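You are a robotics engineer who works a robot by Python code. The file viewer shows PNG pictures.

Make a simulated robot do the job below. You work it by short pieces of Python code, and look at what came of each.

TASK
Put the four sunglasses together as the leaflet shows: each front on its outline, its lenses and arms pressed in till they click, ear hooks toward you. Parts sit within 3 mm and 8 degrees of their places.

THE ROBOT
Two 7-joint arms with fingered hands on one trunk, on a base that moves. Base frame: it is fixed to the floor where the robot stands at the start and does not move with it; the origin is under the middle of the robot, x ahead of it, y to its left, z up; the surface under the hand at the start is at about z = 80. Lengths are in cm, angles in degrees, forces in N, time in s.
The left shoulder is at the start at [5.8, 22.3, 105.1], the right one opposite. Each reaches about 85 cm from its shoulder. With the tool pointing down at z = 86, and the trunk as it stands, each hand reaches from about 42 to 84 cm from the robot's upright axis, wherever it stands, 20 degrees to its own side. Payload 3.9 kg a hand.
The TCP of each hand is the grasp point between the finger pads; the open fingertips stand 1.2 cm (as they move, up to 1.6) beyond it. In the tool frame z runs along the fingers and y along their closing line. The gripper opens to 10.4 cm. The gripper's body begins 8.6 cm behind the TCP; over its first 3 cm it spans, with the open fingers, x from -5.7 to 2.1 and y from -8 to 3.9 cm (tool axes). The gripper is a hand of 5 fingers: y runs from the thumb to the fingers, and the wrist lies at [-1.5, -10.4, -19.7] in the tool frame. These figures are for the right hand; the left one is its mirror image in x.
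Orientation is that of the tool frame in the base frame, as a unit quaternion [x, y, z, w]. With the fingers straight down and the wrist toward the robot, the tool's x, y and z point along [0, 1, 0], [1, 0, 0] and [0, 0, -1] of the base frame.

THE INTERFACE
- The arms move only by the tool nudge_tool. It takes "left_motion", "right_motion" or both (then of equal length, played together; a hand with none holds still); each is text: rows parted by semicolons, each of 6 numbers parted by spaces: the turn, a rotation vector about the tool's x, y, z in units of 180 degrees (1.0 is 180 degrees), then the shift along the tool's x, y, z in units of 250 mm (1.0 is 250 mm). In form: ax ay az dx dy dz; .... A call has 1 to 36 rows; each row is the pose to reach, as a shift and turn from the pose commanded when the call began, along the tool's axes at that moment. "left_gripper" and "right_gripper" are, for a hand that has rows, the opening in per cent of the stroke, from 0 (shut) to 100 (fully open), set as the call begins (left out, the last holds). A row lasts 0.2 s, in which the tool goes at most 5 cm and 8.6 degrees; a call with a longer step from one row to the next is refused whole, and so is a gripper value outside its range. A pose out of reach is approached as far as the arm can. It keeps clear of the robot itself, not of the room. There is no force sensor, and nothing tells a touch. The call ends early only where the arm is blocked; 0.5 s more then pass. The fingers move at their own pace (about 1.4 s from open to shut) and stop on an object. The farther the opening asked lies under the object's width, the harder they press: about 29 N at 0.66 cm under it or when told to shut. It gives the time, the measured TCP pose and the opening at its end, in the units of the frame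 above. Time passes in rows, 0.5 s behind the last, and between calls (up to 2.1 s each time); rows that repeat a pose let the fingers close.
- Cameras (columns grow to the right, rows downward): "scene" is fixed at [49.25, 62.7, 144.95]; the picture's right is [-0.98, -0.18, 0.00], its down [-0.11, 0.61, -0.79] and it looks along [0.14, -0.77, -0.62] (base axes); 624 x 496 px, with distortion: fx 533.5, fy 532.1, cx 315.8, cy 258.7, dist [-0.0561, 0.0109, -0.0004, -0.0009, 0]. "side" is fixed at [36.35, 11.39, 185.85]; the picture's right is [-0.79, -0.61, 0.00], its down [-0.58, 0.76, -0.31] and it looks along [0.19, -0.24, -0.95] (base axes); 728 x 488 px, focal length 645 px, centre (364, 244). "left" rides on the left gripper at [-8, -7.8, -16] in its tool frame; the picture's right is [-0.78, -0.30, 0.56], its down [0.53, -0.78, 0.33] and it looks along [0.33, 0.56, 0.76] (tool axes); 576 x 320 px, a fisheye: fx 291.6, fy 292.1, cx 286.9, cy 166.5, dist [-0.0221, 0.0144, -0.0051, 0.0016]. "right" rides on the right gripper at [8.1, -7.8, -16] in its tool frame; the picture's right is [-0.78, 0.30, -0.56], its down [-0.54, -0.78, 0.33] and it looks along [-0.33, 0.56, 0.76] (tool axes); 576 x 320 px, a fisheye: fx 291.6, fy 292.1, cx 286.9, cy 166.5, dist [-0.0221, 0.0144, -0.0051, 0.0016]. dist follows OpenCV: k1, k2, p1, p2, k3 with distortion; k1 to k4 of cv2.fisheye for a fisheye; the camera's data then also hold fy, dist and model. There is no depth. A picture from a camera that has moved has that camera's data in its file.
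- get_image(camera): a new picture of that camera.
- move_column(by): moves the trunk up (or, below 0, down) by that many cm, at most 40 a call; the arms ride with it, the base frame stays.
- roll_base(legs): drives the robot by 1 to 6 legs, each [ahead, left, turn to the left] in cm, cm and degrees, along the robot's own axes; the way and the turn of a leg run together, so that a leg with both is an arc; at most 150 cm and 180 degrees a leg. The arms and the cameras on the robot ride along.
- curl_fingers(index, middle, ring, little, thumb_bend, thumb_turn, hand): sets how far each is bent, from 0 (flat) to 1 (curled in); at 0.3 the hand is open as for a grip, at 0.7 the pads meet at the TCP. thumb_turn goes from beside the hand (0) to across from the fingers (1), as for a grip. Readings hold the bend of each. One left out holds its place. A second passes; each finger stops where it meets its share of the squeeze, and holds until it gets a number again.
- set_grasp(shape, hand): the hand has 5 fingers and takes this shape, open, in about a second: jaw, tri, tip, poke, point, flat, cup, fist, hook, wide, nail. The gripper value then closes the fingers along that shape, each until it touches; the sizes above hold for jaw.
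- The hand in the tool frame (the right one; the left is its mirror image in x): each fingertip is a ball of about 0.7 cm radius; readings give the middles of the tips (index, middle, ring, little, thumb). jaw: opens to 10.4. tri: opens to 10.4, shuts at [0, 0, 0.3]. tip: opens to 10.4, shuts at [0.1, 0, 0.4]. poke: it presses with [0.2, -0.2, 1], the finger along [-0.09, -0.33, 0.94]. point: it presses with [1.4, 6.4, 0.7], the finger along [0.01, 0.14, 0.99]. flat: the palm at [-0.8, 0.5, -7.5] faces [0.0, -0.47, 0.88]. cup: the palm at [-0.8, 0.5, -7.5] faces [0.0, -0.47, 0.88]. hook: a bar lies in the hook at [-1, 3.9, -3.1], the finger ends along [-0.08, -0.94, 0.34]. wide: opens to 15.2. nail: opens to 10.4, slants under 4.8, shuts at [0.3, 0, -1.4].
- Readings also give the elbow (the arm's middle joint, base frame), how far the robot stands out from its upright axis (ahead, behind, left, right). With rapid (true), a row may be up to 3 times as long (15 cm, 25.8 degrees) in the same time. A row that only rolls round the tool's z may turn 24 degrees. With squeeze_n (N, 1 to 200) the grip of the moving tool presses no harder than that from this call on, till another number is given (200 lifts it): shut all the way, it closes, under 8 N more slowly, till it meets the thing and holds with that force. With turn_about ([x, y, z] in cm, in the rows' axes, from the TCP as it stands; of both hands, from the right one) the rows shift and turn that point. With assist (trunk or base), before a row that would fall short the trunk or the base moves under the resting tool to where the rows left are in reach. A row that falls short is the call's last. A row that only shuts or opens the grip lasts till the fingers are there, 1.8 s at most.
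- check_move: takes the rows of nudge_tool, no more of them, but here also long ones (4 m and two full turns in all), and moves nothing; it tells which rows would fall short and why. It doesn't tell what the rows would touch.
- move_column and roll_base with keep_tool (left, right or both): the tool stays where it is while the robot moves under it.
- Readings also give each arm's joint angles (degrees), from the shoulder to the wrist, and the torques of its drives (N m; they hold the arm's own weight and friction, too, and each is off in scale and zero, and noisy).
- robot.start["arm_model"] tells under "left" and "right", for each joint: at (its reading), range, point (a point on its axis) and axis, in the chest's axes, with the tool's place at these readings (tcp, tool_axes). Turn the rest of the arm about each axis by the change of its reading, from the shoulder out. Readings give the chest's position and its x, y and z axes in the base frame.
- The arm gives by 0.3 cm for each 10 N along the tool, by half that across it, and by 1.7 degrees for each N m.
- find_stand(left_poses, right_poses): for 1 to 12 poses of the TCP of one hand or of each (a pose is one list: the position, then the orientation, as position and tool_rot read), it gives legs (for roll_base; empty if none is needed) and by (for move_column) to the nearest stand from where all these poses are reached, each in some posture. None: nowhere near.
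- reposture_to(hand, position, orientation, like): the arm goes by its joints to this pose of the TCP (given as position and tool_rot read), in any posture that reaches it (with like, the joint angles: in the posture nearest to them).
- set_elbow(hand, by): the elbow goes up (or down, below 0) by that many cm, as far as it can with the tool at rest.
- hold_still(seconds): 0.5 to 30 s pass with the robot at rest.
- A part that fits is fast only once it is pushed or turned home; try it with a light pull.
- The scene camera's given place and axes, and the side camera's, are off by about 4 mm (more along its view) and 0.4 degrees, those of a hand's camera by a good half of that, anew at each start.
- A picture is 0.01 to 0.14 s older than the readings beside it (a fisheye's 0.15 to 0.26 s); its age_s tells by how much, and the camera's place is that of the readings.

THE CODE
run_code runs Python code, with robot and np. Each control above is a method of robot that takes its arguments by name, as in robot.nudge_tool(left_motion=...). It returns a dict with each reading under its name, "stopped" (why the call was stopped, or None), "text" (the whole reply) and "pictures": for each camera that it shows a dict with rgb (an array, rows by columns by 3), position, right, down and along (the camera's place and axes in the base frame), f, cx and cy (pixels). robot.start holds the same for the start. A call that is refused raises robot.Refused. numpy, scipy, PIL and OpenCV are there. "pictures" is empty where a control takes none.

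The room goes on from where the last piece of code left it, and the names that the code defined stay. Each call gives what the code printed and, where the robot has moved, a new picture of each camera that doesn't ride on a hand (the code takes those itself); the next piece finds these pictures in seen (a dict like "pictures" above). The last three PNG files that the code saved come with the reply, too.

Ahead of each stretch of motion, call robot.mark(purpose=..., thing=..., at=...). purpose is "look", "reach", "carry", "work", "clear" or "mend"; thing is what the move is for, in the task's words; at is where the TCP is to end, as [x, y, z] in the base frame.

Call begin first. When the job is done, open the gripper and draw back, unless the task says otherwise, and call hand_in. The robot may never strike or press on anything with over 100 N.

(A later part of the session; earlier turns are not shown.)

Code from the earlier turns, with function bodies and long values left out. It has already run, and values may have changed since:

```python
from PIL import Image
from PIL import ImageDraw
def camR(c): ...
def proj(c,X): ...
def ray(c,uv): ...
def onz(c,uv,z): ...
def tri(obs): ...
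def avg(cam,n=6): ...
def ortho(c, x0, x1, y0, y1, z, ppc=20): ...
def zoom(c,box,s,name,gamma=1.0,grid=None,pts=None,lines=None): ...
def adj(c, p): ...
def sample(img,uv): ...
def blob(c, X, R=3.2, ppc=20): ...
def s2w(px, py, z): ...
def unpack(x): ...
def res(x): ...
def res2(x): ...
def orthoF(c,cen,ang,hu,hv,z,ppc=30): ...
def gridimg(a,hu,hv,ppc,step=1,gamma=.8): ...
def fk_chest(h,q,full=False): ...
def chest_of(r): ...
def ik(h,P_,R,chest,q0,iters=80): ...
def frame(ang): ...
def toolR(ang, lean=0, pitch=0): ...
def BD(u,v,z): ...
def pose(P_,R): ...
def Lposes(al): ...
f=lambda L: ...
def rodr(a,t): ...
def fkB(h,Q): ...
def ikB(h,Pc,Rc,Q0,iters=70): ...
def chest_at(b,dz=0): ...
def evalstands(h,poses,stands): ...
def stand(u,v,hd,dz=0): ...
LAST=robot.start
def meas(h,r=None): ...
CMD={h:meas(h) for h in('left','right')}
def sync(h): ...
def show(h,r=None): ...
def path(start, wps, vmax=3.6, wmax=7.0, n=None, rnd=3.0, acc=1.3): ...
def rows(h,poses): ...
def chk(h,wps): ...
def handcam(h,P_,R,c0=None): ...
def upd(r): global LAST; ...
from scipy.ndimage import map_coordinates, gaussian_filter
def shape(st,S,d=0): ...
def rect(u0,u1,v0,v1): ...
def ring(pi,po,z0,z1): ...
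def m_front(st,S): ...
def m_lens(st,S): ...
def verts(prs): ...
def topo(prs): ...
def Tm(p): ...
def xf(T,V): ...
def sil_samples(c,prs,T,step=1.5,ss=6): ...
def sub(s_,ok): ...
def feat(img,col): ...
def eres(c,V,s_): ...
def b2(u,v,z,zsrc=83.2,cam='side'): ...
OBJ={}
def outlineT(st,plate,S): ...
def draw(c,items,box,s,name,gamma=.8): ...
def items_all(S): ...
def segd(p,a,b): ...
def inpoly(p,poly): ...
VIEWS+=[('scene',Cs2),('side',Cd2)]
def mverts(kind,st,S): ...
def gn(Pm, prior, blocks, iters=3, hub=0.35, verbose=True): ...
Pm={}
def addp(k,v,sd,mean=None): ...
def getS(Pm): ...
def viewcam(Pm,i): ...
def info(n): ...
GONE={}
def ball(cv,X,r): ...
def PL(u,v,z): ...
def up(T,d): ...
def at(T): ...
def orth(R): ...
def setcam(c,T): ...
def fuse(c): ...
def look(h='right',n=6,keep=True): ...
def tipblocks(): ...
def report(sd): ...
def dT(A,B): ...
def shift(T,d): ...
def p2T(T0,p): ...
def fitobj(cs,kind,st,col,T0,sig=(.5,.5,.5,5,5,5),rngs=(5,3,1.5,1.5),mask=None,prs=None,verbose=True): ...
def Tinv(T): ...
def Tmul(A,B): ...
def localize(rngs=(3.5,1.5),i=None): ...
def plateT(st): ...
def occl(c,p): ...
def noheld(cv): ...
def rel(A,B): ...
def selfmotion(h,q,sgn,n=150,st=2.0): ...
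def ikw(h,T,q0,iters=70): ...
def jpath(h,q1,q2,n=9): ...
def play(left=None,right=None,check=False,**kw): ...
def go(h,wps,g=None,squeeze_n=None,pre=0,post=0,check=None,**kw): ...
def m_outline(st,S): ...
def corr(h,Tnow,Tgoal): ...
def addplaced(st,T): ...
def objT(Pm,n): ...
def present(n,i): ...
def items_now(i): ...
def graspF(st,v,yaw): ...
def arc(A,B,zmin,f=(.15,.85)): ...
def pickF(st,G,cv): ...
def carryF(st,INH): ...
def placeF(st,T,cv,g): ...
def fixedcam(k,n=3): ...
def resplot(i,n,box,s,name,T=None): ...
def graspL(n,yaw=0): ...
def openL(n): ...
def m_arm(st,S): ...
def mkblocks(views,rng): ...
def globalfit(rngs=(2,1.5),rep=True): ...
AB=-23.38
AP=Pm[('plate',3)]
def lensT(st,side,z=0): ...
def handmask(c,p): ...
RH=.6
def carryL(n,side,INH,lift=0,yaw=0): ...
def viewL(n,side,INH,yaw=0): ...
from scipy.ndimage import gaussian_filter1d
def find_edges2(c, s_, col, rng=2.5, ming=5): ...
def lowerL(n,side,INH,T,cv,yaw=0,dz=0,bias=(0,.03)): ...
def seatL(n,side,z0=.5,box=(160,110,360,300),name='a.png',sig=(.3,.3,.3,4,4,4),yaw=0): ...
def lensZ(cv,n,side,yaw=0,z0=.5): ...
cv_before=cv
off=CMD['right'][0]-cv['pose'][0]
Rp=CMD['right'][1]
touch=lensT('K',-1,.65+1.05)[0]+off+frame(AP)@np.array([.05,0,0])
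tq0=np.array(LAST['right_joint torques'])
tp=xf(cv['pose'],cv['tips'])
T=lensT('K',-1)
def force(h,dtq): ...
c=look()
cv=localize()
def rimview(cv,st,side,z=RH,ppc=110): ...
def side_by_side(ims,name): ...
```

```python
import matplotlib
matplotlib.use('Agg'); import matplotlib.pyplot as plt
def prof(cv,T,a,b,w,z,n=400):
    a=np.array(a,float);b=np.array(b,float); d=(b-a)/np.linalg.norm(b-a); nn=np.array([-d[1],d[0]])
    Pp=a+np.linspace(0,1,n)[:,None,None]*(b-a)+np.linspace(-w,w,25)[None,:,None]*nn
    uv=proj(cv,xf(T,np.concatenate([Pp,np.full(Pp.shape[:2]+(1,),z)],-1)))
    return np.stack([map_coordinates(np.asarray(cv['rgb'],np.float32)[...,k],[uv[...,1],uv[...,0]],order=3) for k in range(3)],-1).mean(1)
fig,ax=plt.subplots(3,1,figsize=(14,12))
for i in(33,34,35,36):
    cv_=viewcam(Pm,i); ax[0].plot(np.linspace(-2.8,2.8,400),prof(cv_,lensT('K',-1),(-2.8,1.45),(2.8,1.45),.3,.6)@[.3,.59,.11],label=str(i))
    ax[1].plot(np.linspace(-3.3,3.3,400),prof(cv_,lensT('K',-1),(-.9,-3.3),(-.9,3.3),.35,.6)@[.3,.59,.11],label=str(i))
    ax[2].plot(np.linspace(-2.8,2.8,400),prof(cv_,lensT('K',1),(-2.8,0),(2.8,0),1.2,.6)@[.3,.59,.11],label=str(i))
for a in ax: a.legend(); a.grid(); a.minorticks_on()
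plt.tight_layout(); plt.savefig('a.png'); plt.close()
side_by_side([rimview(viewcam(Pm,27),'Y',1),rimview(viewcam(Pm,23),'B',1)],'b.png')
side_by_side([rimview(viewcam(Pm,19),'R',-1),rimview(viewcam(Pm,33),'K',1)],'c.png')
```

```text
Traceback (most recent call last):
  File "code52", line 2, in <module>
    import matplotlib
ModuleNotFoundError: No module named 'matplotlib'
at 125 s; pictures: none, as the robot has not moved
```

```python
def prof(cv,T,a,b,w,z,n=400):
    a=np.array(a,float);b=np.array(b,float); d=(b-a)/np.linalg.norm(b-a); nn=np.array([-d[1],d[0]])
    Pp=a+np.linspace(0,1,n)[:,None,None]*(b-a)+np.linspace(-w,w,25)[None,:,None]*nn
    uv=proj(cv,xf(T,np.concatenate([Pp,np.full(Pp.shape[:2]+(1,),z)],-1)))
    return np.stack([map_coordinates(np.asarray(cv['rgb'],np.float32)[...,k],[uv[...,1],uv[...,0]],order=3) for k in range(3)],-1).mean(1)
def plot(panels,name,W=1500,H=380):
    im=Image.new('RGB',(W,H*len(panels)),'white'); d=ImageDraw.Draw(im); cols=['red','green','blue','black','magenta','orange']
    for k,(x,ys) in enumerate(panels):
        X=lambda v:(v-x[0])/(x[-1]-x[0])*(W-20)+10
        for g in np.arange(np.ceil(x[0]*5)/5,x[-1],.2): d.line([(X(g),k*H),(X(g),k*H+H-12)],fill=(220,220,220)); d.text((X(g)-8,k*H+H-12),'%.1f'%g,fill='black')
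        for j,y in enumerate(ys): d.line([(X(a),k*H+H-14-b/255*(H-20)) for a,b in zip(x,y)],fill=cols[j])
    im.save(name)
LUM=np.array([.3,.59,.11]); ids=(33,34,35,36); cvs=[viewcam(Pm,i) for i in ids]
plot([(np.linspace(-2.8,2.8,400),[prof(c_,lensT('K',-1),(-2.8,1.45),(2.8,1.45),.3,.6)@LUM for c_ in cvs]),
      (np.linspace(-3.3,3.3,400),[prof(c_,lensT('K',-1),(-.9,-3.3),(-.9,3.3),.35,.6)@LUM for c_ in cvs]),
      (np.linspace(-2.8,2.8,400),[prof(c_,lensT('K',1),(-2.8,0),(2.8,0),1.2,.6)@LUM*1.0 for c_ in cvs])],'a.png')
side_by_side([rimview(viewcam(Pm,27),'Y',1),rimview(viewcam(Pm,23),'B',1)],'b.png')
side_by_side([rimview(viewcam(Pm,19),'R',-1),rimview(viewcam(Pm,33),'K',1)],'c.png')
```

```text
at 125 s; pictures: a.png, b.png, c.png
```

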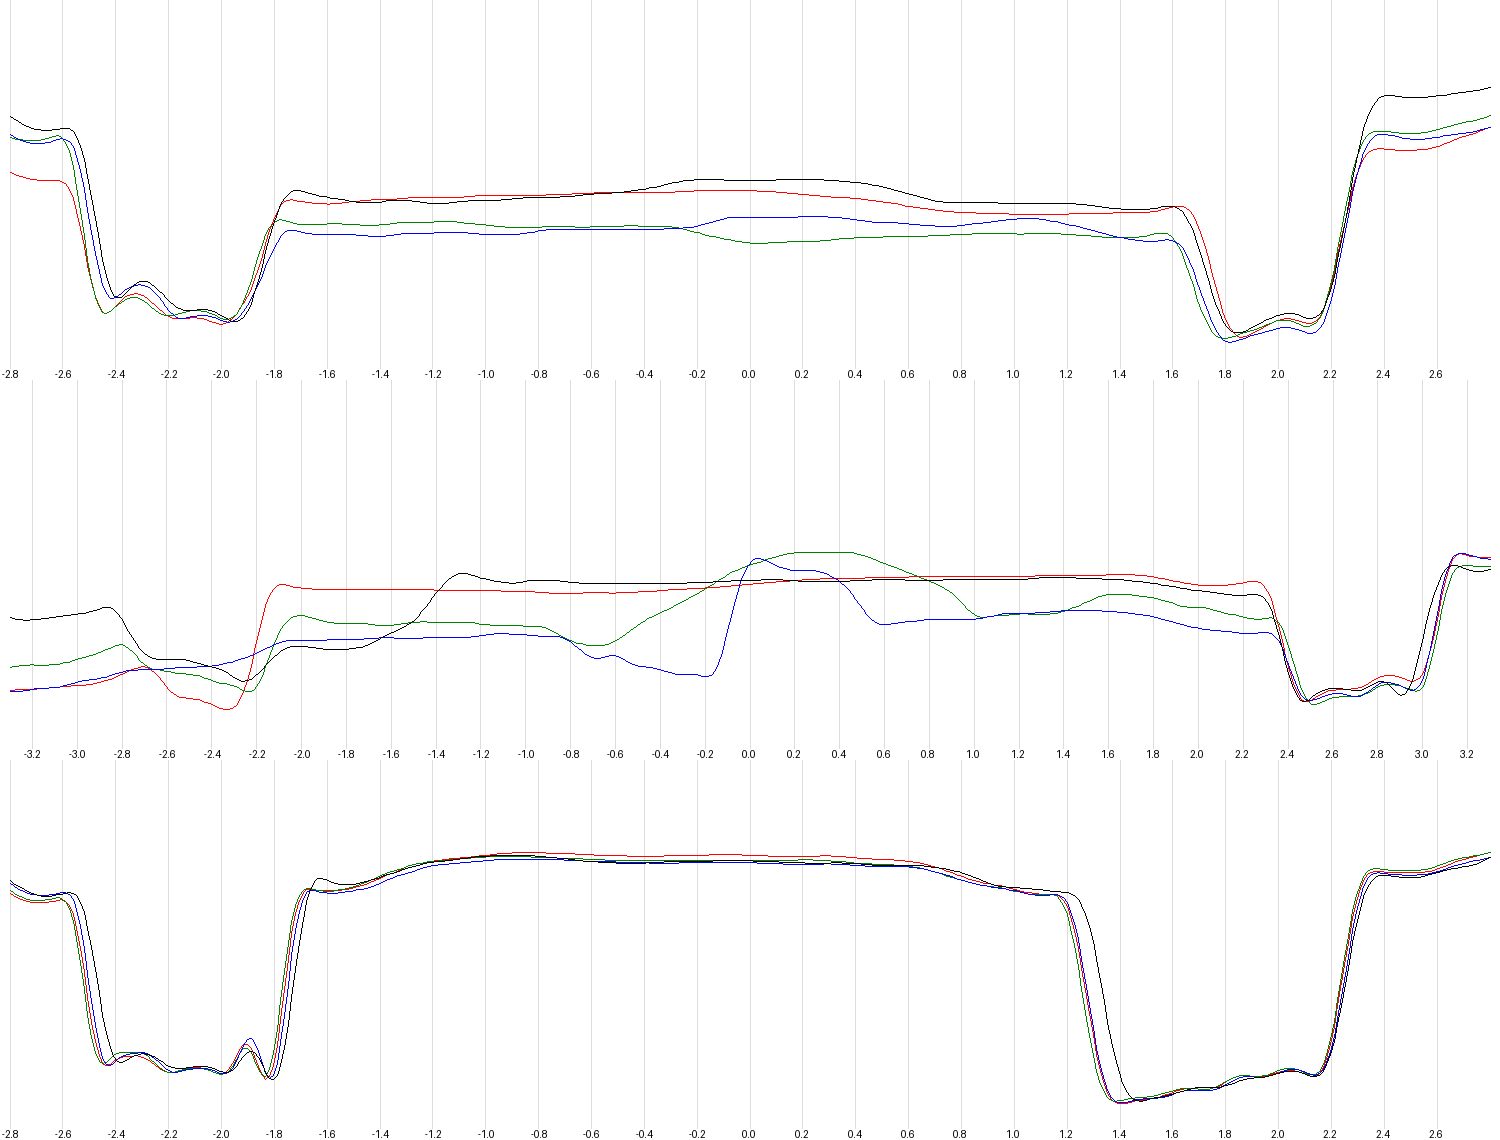

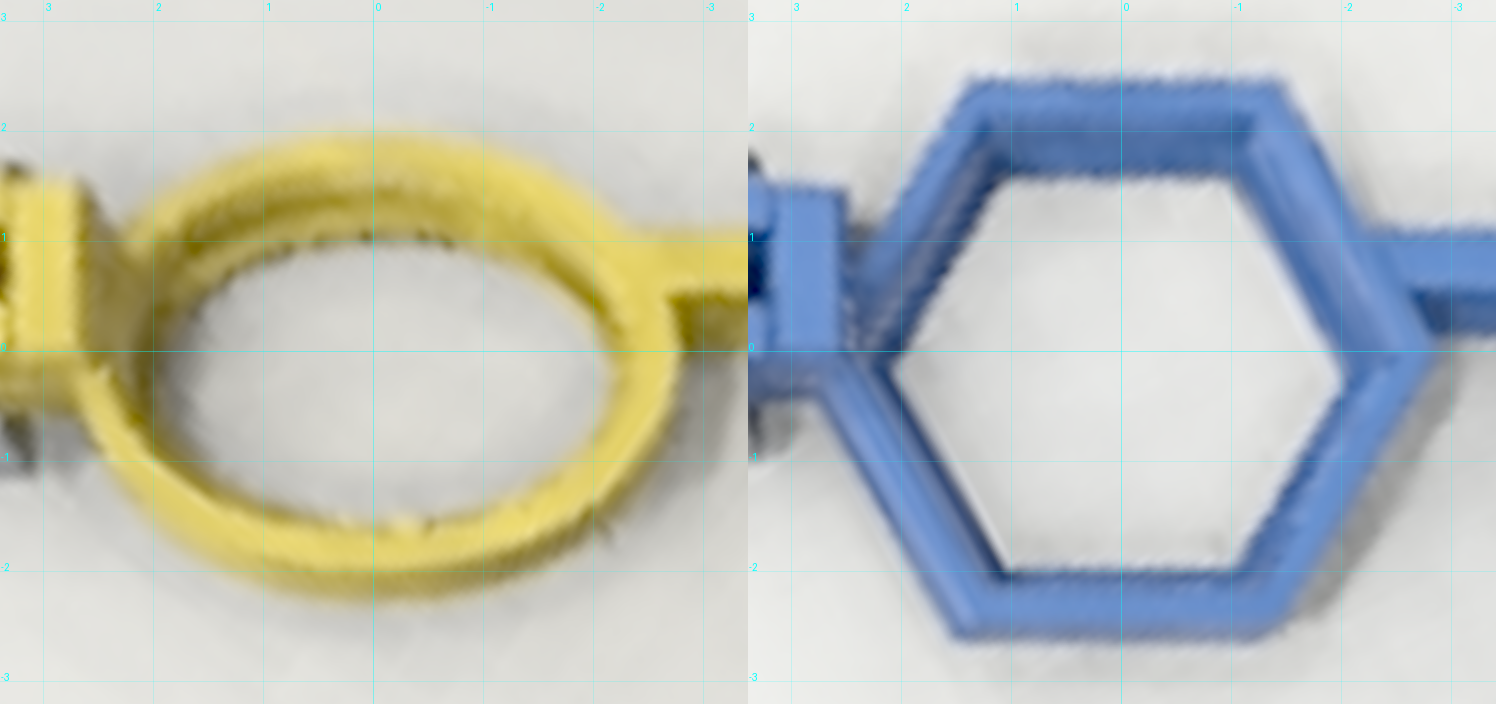

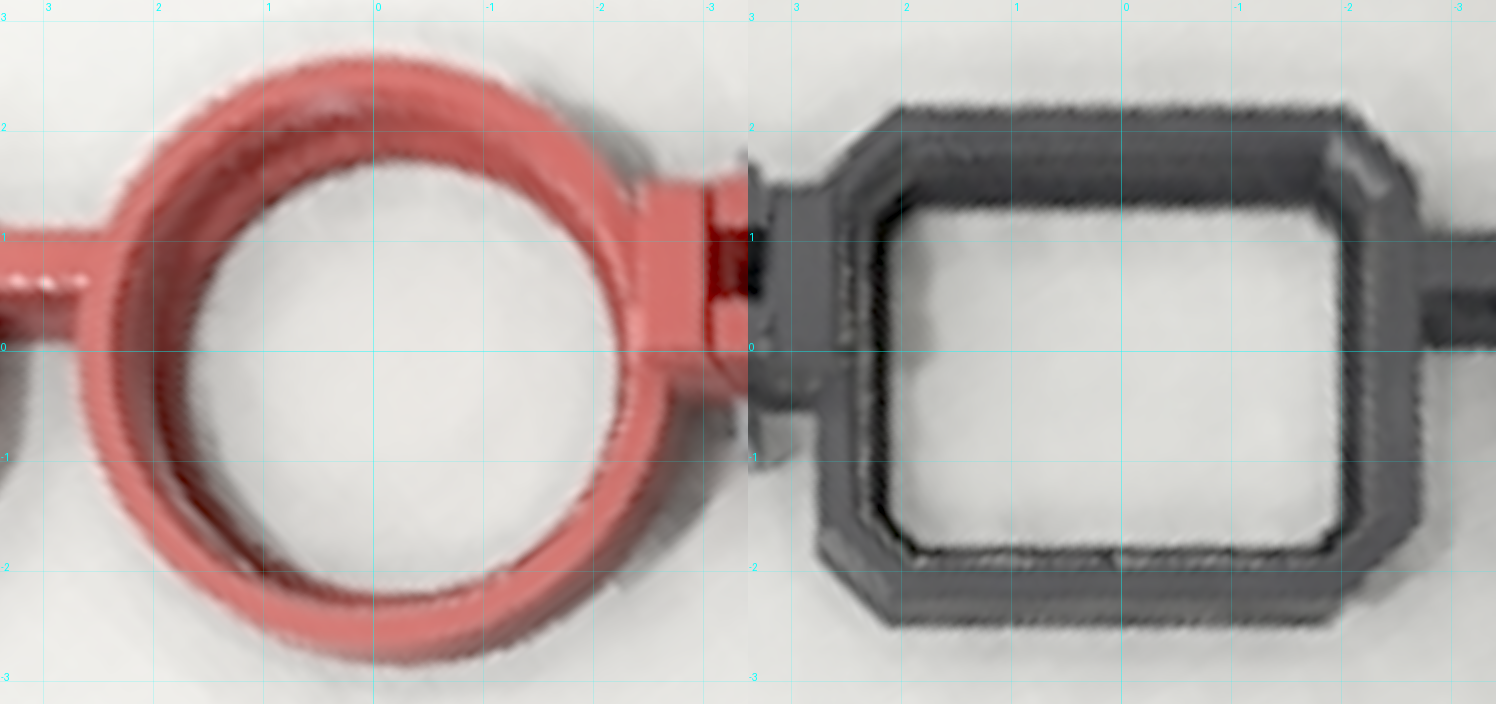

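```python
sA=fixedcam('scene',8); Hov=CMD['right']; tq0=np.array(LAST['right_joint torques'])
robot.mark(purpose='work',thing='orange lens',at=at((touch,0)))
play(right=path(Hov,[(touch+[0,0,.2],Rp)],n=3)+path((touch+[0,0,.2],Rp),[(touch+[0,0,-1.6],Rp)],vmax=.45,acc=.45)); show('right')
print(LAST['right_fingertips'],force('right',np.array(LAST['right_joint torques'])-tq0))
robot.mark(purpose='clear',thing='orange lens',at=at(Hov))
go('right',[Hov],vmax=1.5,acc=.6)
sB=fixedcam('scene',8)
c=look(); c['lensed']=['K']; cv=localize()
ids=(33,36,37); cvs=[viewcam(Pm,i) for i in ids]
plot([(np.linspace(-2.8,2.8,400),[prof(c_,lensT('K',-1),(-2.8,1.2),(2.8,1.2),.55,.6)@LUM for c_ in cvs]),
      (np.linspace(-2.8,2.8,400),[prof(c_,lensT('K',-1),(-2.8,.8),(2.8,.8),.9,.6)@LUM for c_ in(sA,sB)]),
      (np.linspace(-3.3,3.3,400),[prof(c_,lensT('K',-1),(-.7,-3.3),(-.7,3.3),.6,.6)@LUM for c_ in(sA,sB)])],'a.png')
def edges1(x,y,th=None):
    g=gaussian_filter1d(y,3,order=1); a=abs(g); i=[k for k in range(1,len(a)-1) if a[k]>a[k-1] and a[k]>=a[k+1] and a[k]>.25*a.max()]
    return np.round(x[i],3)
for c_ in cvs: print(edges1(np.linspace(-2.8,2.8,800),prof(c_,lensT('K',-1),(-2.8,1.2),(2.8,1.2),.55,.6,800)@LUM))
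```

```text
right t 127.2 pos [ 58.42 -12.2   83.48] meas-cmd [-0.03  0.02  1.33] [ 0.   -1.04 -0.28] w 0.61 q [73.1, 40.7, -55.4, 96.0, 34.3, -97.0, 69.0]
[[0.07, 0.9, 0.4], [-0.93, -0.39, -4.63], [-2.49, -0.69, -5.57], [-3.55, -0.83, -6.1], [-0.09, -1.26, 0.25]] [-2.2  0.  23.9]
right t 128.8 pos [ 58.45 -12.2   86.3 ] meas-cmd [0.   0.02 0.05] [-0.25 -0.13 -0.13] w 0.88 q [76.2, 40.2, -53.9, 96.2, 36.4, -101.2, 67.0]
n 874 mad 0.304 step 0.013
view 37 [-0.02 -0.03 -0.12  0.07 -0.01  0.06] true-cmd [-0.04 -0.02 -0.07 -0.19 -0.14 -0.04]
[-2.52  -1.84   1.749  2.246]
[-2.478 -1.833  1.728  2.26 ]
[-2.478 -1.833  1.735  2.274]
at 129 s; pictures: scene, side, a.png
```

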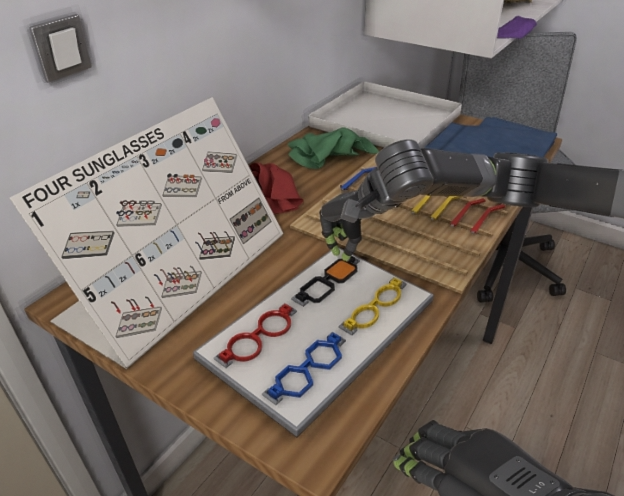

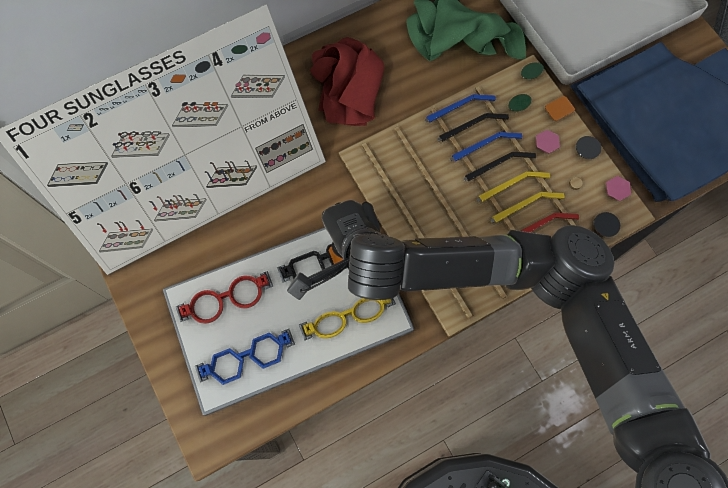

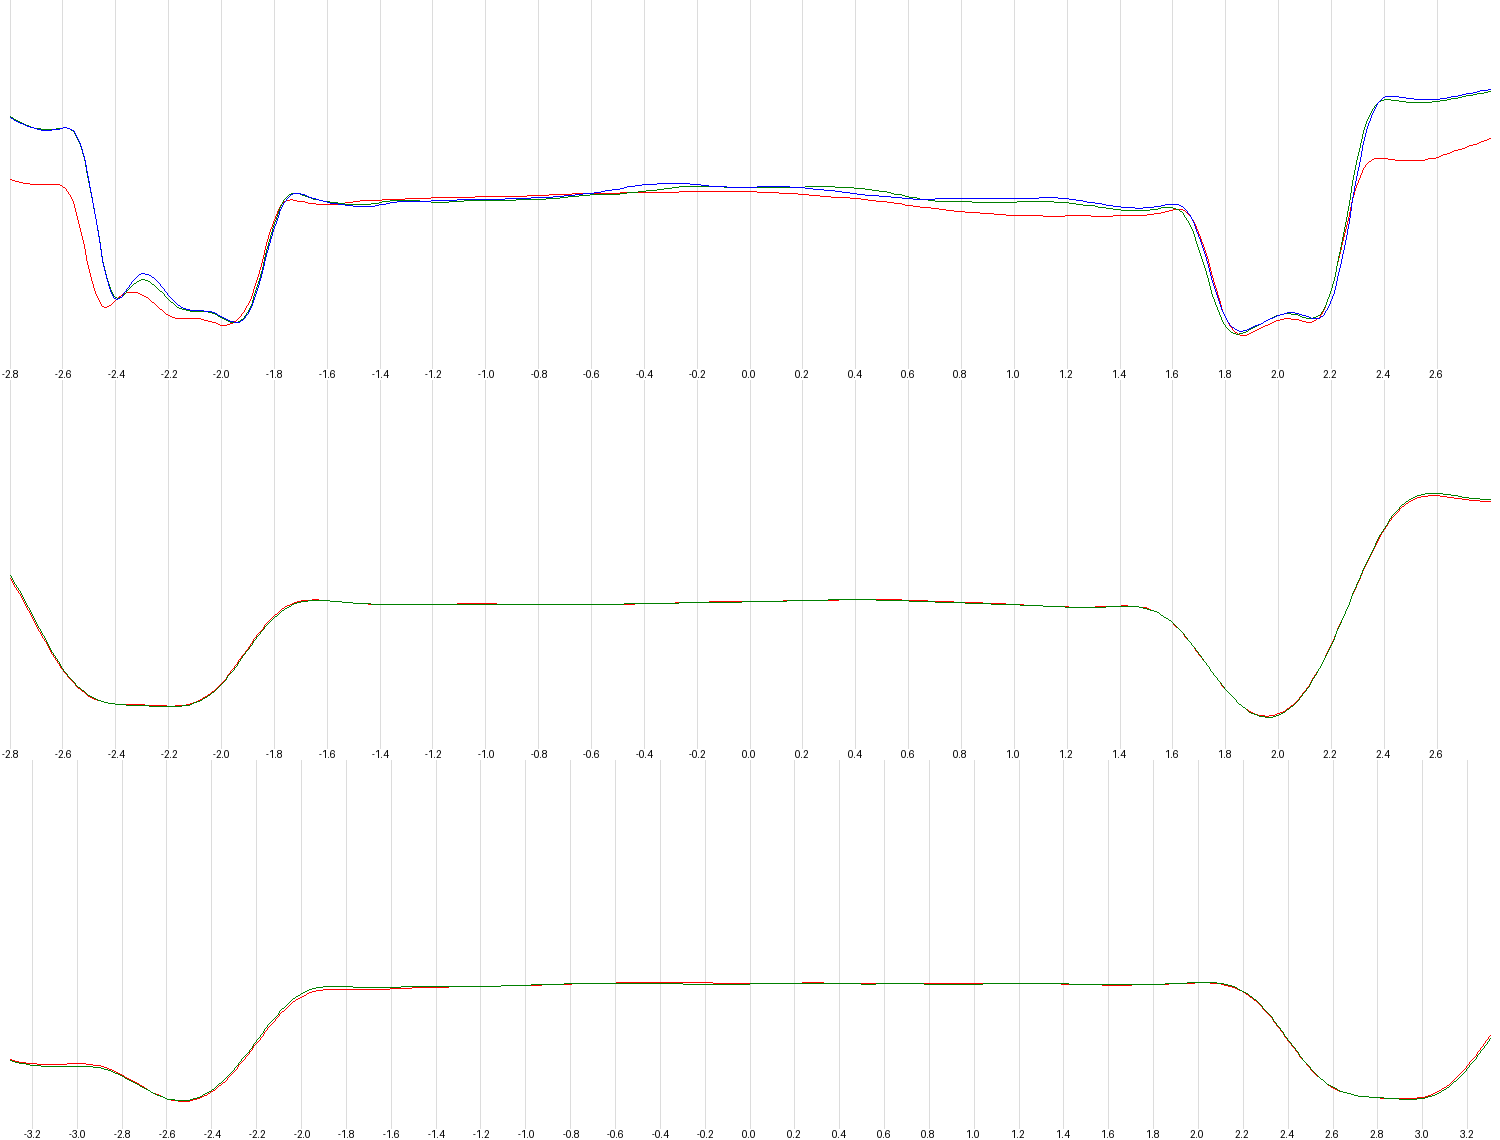

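```python
LENSED=['K']
def toB(X): return np.round(frame(AB).T@(np.asarray(X)-np.array([Pm[('g2',0)],Pm[('g2',1)],0])),1)
X,e=tri([(viewcam(Pm,4),(350+412/6-.5,90+328/6-.5)),(viewcam(Pm,1),(330+958/4-.5,30+185/4-.5))]); print('tray corner top rel g2',toB(X),e)
X,e=tri([(viewcam(Pm,4),(350+440/6-.5,90+358/6-.5)),(viewcam(Pm,1),(330+992/4-.5,30+222/4-.5))]); print('cloth corner top rel g2',toB(X),e)
print({n:toB(objT(Pm,n)[0]).tolist() for n in('o2','k2','p2')})
CN={'o':'orange','k':'grey','g':'green','p':'pink'}
def reachL(n,yaw=0):
    G=graspL(n,yaw); robot.mark(purpose='reach',thing=CN[n[0]]+' lens',at=at(G))
    go('right',arc(CMD['right'],up(G,2.0),86.5),g=openL(n),acc=.9,rnd=4)
    c=look(); c['lensed']=LENSED; cv=localize()
    G1=corr('right',cv['pose'],G); G1=up(G1,-.08)
    go('right',[up(G1,.8),G1],vmax=.8,acc=.4,rnd=.3)
    c=look(); c['lensed']=LENSED; cv=localize()
    T=fitobj(cv,'lens',OBJ[n]['st'],OBJ[n]['col'],objT(Pm,n),sig=(.2,.2,.01,.1,.1,2 if n[0]!='k' else .01),rngs=(2,1.2))
    tp=xf(cv['pose'],cv['tips']); tl=(tp[[0,4]]-T[0])@frame(AB+yaw); print('tips from lens',np.round(tl,2).tolist())
    zoom(cv,(200,140,360,290),7,'a.png',.8,pts=np.r_[ball(cv,tp[0],.7),ball(cv,tp[4],.7)])
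    return cv,T,tl
cv,T,tl=reachL('o2')
```

```text
tray corner top rel g2 [-5.4 -4.3 83.8] [array([-1.3, -0.4]), array([1.4, 1.3])]
cloth corner top rel g2 [-6.7 -5.5 82.2] [array([0.2, 0. ]), array([-0.2, -0.2])]
{'o2': [-9.0, 0.1, 82.0], 'k2': [-18.0, -0.0, 82.0], 'p2': [-26.9, -0.1, 82.0]}
right t 133.5 pos [ 44.16 -57.62  84.13] meas-cmd [-0.16  0.03 -0.11] [ 0.03  0.13 -0.29] w 4.69 q [52.2, 85.9, -39.7, 62.0, 87.1, -53.5, -2.2]
n 1569 mad 0.282 step 0.005
view 38 [-0.01 -0.02 -0.09  0.11 -0.23  0.1 ] true-cmd [-0.17 -0.02 -0.11  0.14 -0.13 -0.13]
right t 134.9 pos [ 44.4  -57.56  82.27] meas-cmd [-0.09  0.07  0.  ] [ 0.26  0.07 -0.01] w 4.69 q [50.3, 85.0, -40.4, 61.1, 88.3, -50.9, -3.2]
n 1480 mad 0.331 step 0.007
view 39 [ 0.1   0.    0.17  0.13 -0.17  0.17] true-cmd [-0.1   0.06  0.14  0.39 -0.14  0.2 ]
fit [ 0.03 -0.14 -0.    0.03  0.02 -0.93] sd [0.01 0.01 0.01 0.1  0.1  0.42] n 96 mad 0.38
tips from lens [[3.1, 0.28, 0.03], [-2.9, 0.27, 0.01]]
at 135 s; pictures: scene, side, a.png
```

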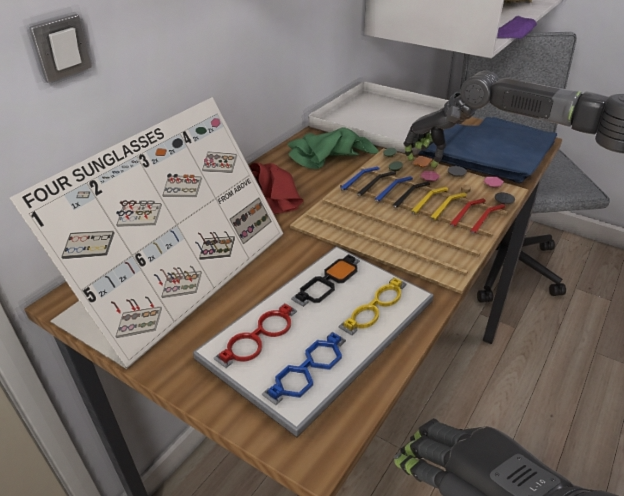

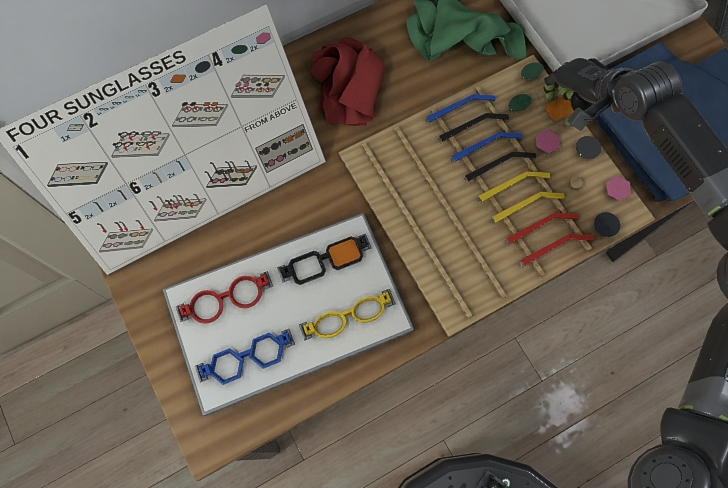

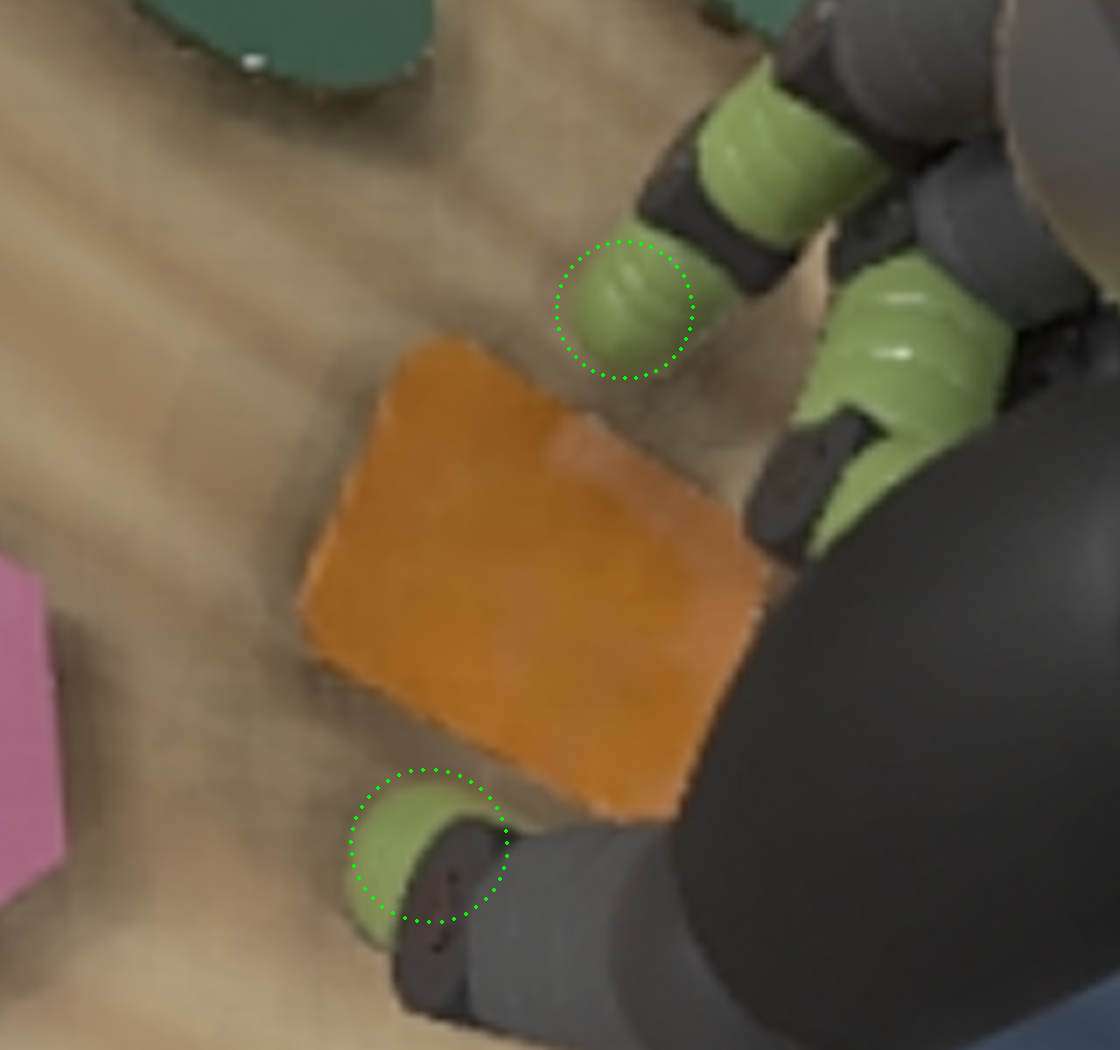

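```python
for i in(33,34,35): VIEWS[i][1]['lensed']=['K']
sd=globalfit((2,1.5),rep=False); print(Pm['zlens'],[np.round(objT(Pm,n)[0],2) for n in('o2','k2','g2','p2')],[round(Pm[('v',39,j)],2) for j in range(6)],np.round([Pm[('right',j)] for j in range(6)],2))
def pregrasp(n,cv,yaw=0):
    T=fitobj(cv,'lens',OBJ[n]['st'],OBJ[n]['col'],objT(Pm,n),sig=(.2,.2,.01,.1,.1,2 if n[0]!='k' else .01),rngs=(2,1.2))
    tp=xf(cv['pose'],cv['tips']); tl=(tp[[0,4]]-T[0])@frame(AB+yaw); print('tips from lens',np.round(tl,2).tolist()); return T,tl
cv=viewcam(Pm,39); T,tl=pregrasp('o2',cv)
def closeL(n,cv,T,tl,yaw=0):
    d=frame(AB+yaw)@(np.array([.05,0,-.08])-tl.mean(0)); G2=shift(CMD['right'],d)
    play(right=[G2]*4,rg=0,squeeze_n=8); show('right'); print(LAST['right_fingertips']); GONE[n]=len(VIEWS)
    return Tmul(Tinv(shift(cv['pose'],d)),T)
INH=closeL('o2',cv,T,tl)
assert abs(LAST['right_gripper_width']-3.1)<.3
robot.mark(purpose='carry',thing='orange lens',at=at(lensT('K',1,1.6)))
INH,T,cv=carryL('o2',1,INH,lift=3.5)
```

```text
n 61749 mad 0.179 step 0.199
n 61150 mad 0.175 step 0.045
81.9706721943563 [array([ 44.23, -57.68,  81.97]), array([ 35.94, -54.2 ,  81.97]), array([ 52.43, -61.3 ,  81.97]), array([ 27.68, -50.64,  81.97])] [np.float64(0.07), np.float64(0.02), np.float64(0.18), np.float64(0.0), np.float64(-0.11), np.float64(0.06)] [ 0.14  0.06  0.23  0.03  0.06 -0.13]
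fit [ 0.   -0.11  0.    0.02 -0.01  0.32] sd [0.01 0.01 0.01 0.1  0.1  0.34] n 141 mad 0.34
tips from lens [[3.08, 0.32, 0.08], [-2.92, 0.31, 0.07]]
right t 136.1 pos [ 44.19 -57.9   82.31] meas-cmd [-0.14  0.01  0.2 ] [ 0.17  0.01 -0.01] w 3.4 q [50.0, 85.2, -40.4, 60.8, 89.1, -50.6, -3.9]
[[0.06, 2.28, 0.31], [-0.86, -0.38, -5.03], [-2.53, -0.73, -5.79], [-3.61, -0.73, -6.54], [0.02, -2.3, 0.27]]
right t 141.7 pos [61.81 -6.51 84.99] meas-cmd [ 0.13 -0.03  0.08] [-0.1   0.15  0.29] w 3.13 q [77.9, 30.8, -57.1, 88.2, 32.1, -98.9, 69.4]
n 1173 mad 0.208 step 0.002
view 40 [-0.03 -0.02 -0.03 -0.09  0.04 -0.07] true-cmd [ 0.07 -0.03  0.03 -0.25  0.16  0.25]
fit [-0.01 -0.01 -0.02 -0.29 -0.47  0.  ] sd [0.03 0.02 0.05 0.44 0.6  0.31] n 120 mad 0.18
lens in rim frame [ 0.07 -0.01  2.76 -0.58 -0.46  0.25] tips in lens frame [[2.22, -0.07, -0.1], [-2.35, -0.12, -0.06]]
at 142 s; pictures: scene, side, a.png
```

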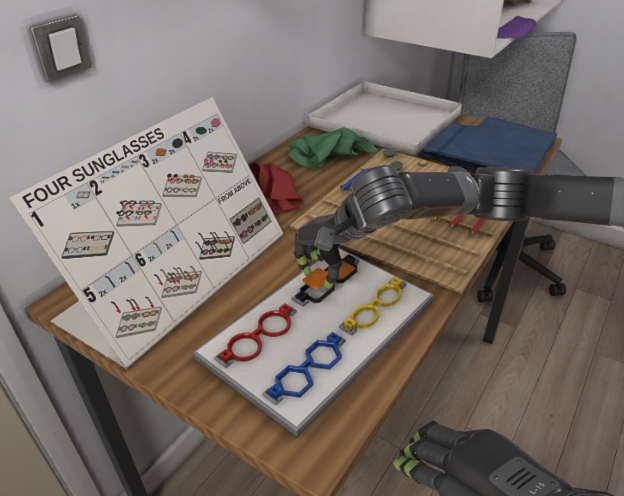

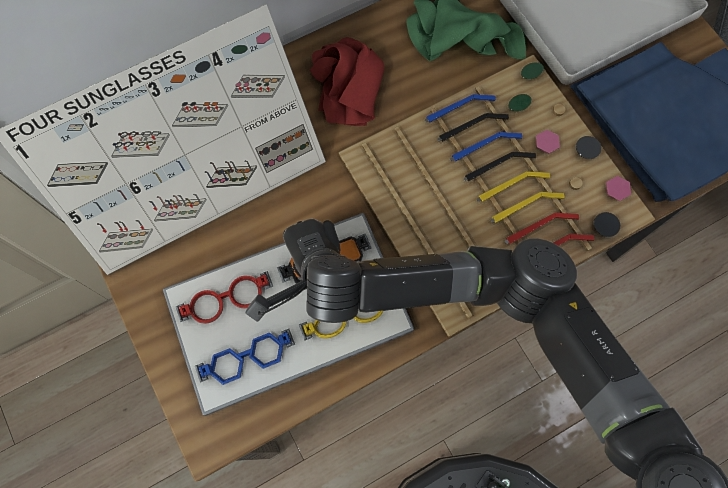

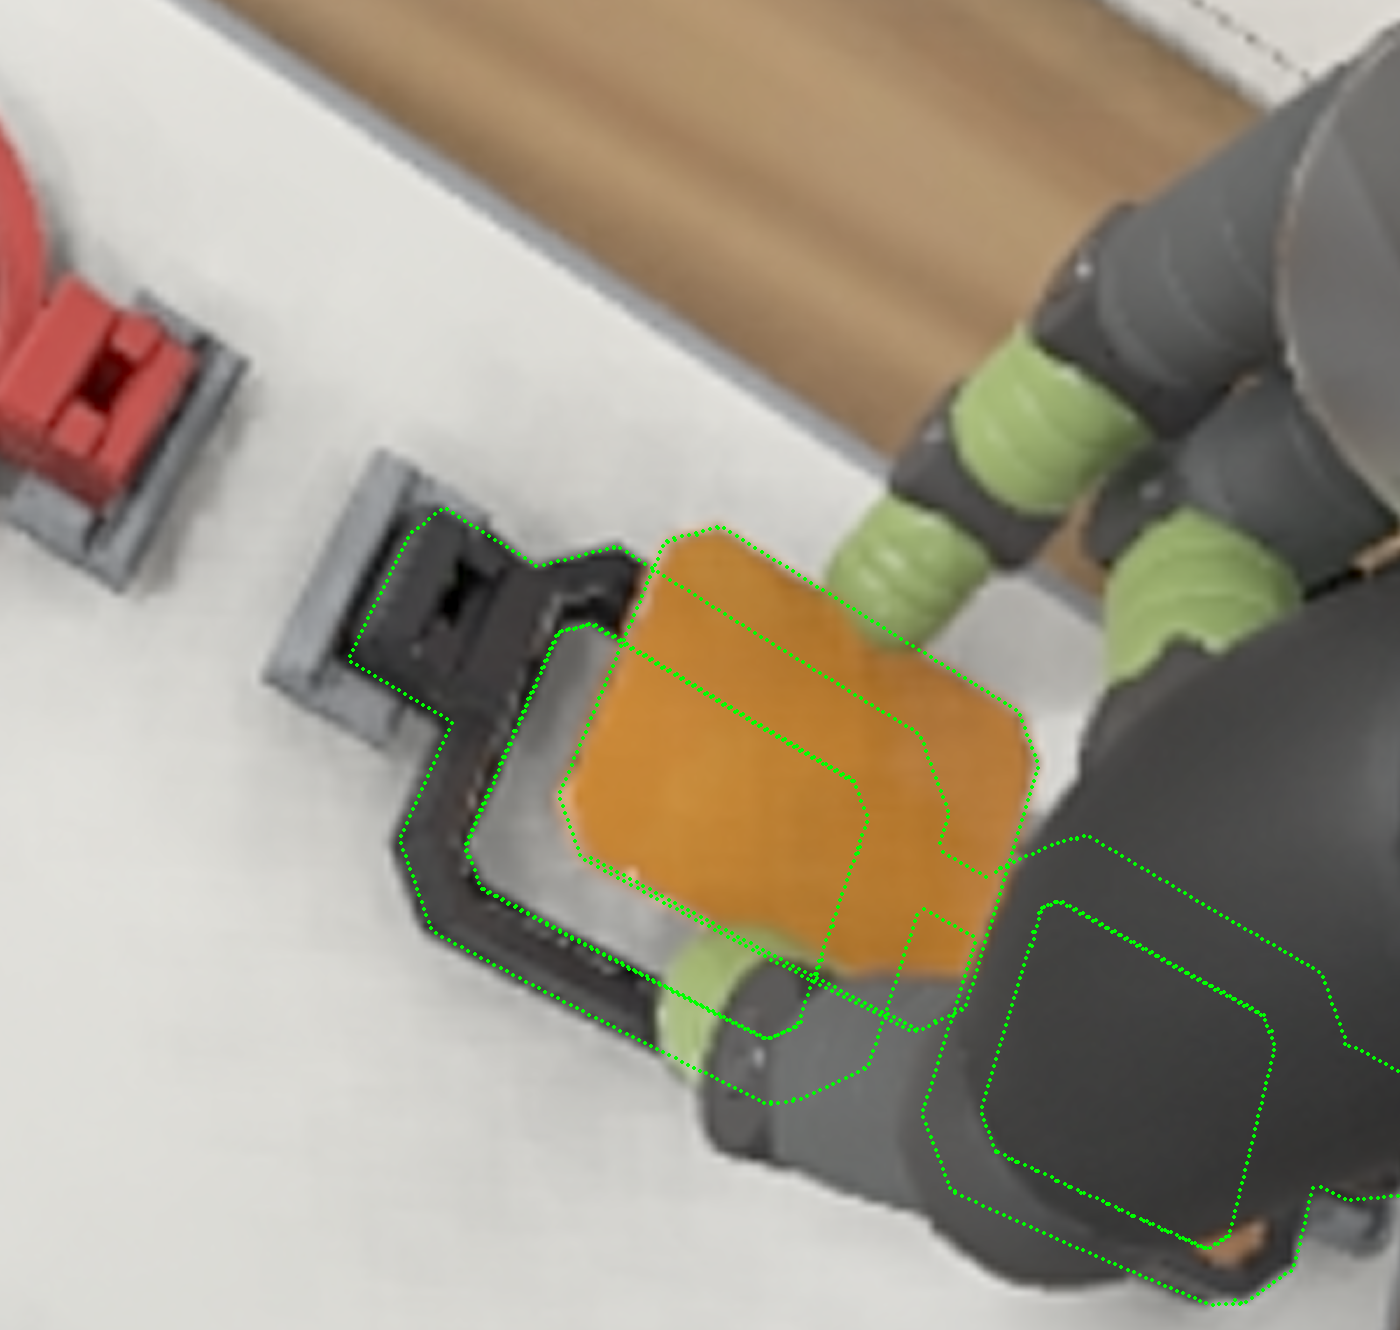

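```python
def dropL(n,side,INH,T,cv,yaw=0):
    st=OBJ[n]['st']
    INH,T,cv=lowerL(n,side,INH,T,cv,yaw,bias=(0,0))
    r=rel(T,lensT(st,side))
    if np.hypot(r[0],r[1])>.06:
        play(right=[shift(CMD['right'],frame(AP)@np.array([-r[0],-r[1],0]))])
        if np.hypot(r[0],r[1])>.15: INH,T,cv=viewL(n,side,INH,yaw)
    play(right=[CMD['right']]*2,rg=openL(n)); show('right')
    c=look(); c['lensed']=LENSED+[st]; cv=localize()
    sA=fixedcam('scene',5)
    side_by_side([rimview(cv,st,side),rimview(sA,st,side)],'b.png')
    return cv,sA
cv,sA=dropL('o2',1,INH,T,cv)
```

```text
right t 143.0 pos [61.7  -6.37 83.53] meas-cmd [0.08 0.08 0.02] [-0.05 -0.17 -0.12] w 3.0 q [76.1, 30.9, -56.9, 88.3, 31.4, -97.6, 70.7]
n 1135 mad 0.212 step 0.005
view 41 [-0.04 -0.06 -0.04 -0.23  0.23  0.04] true-cmd [-0.02 -0.05 -0.02 -0.26  0.   -0.01]
fit [ 0.04 -0.02 -0.01  1.45 -1.55 -0.09] sd [0.03 0.02 0.06 0.48 0.64 0.37] n 113 mad 0.36
lens in rim frame [-0.03 -0.09  1.31  1.51 -1.69 -0.36] tips in lens frame [[2.18, -0.05, -0.15], [-2.41, -0.0, 0.1]]
right t 145.1 pos [61.66 -6.36 83.5 ] meas-cmd [-0.03  0.02 -0.01] [ 0.21 -0.16 -0.12] w 4.69 q [76.0, 31.0, -56.9, 88.4, 31.4, -97.6, 70.7]
n 1183 mad 0.185 step 0.002
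view 42 [ 0.01 -0.01 -0.02 -0.08  0.07  0.01] true-cmd [-0.08 -0.04 -0.04  0.04 -0.15 -0.03]
at 145 s; pictures: scene, side, a.png, b.png
```

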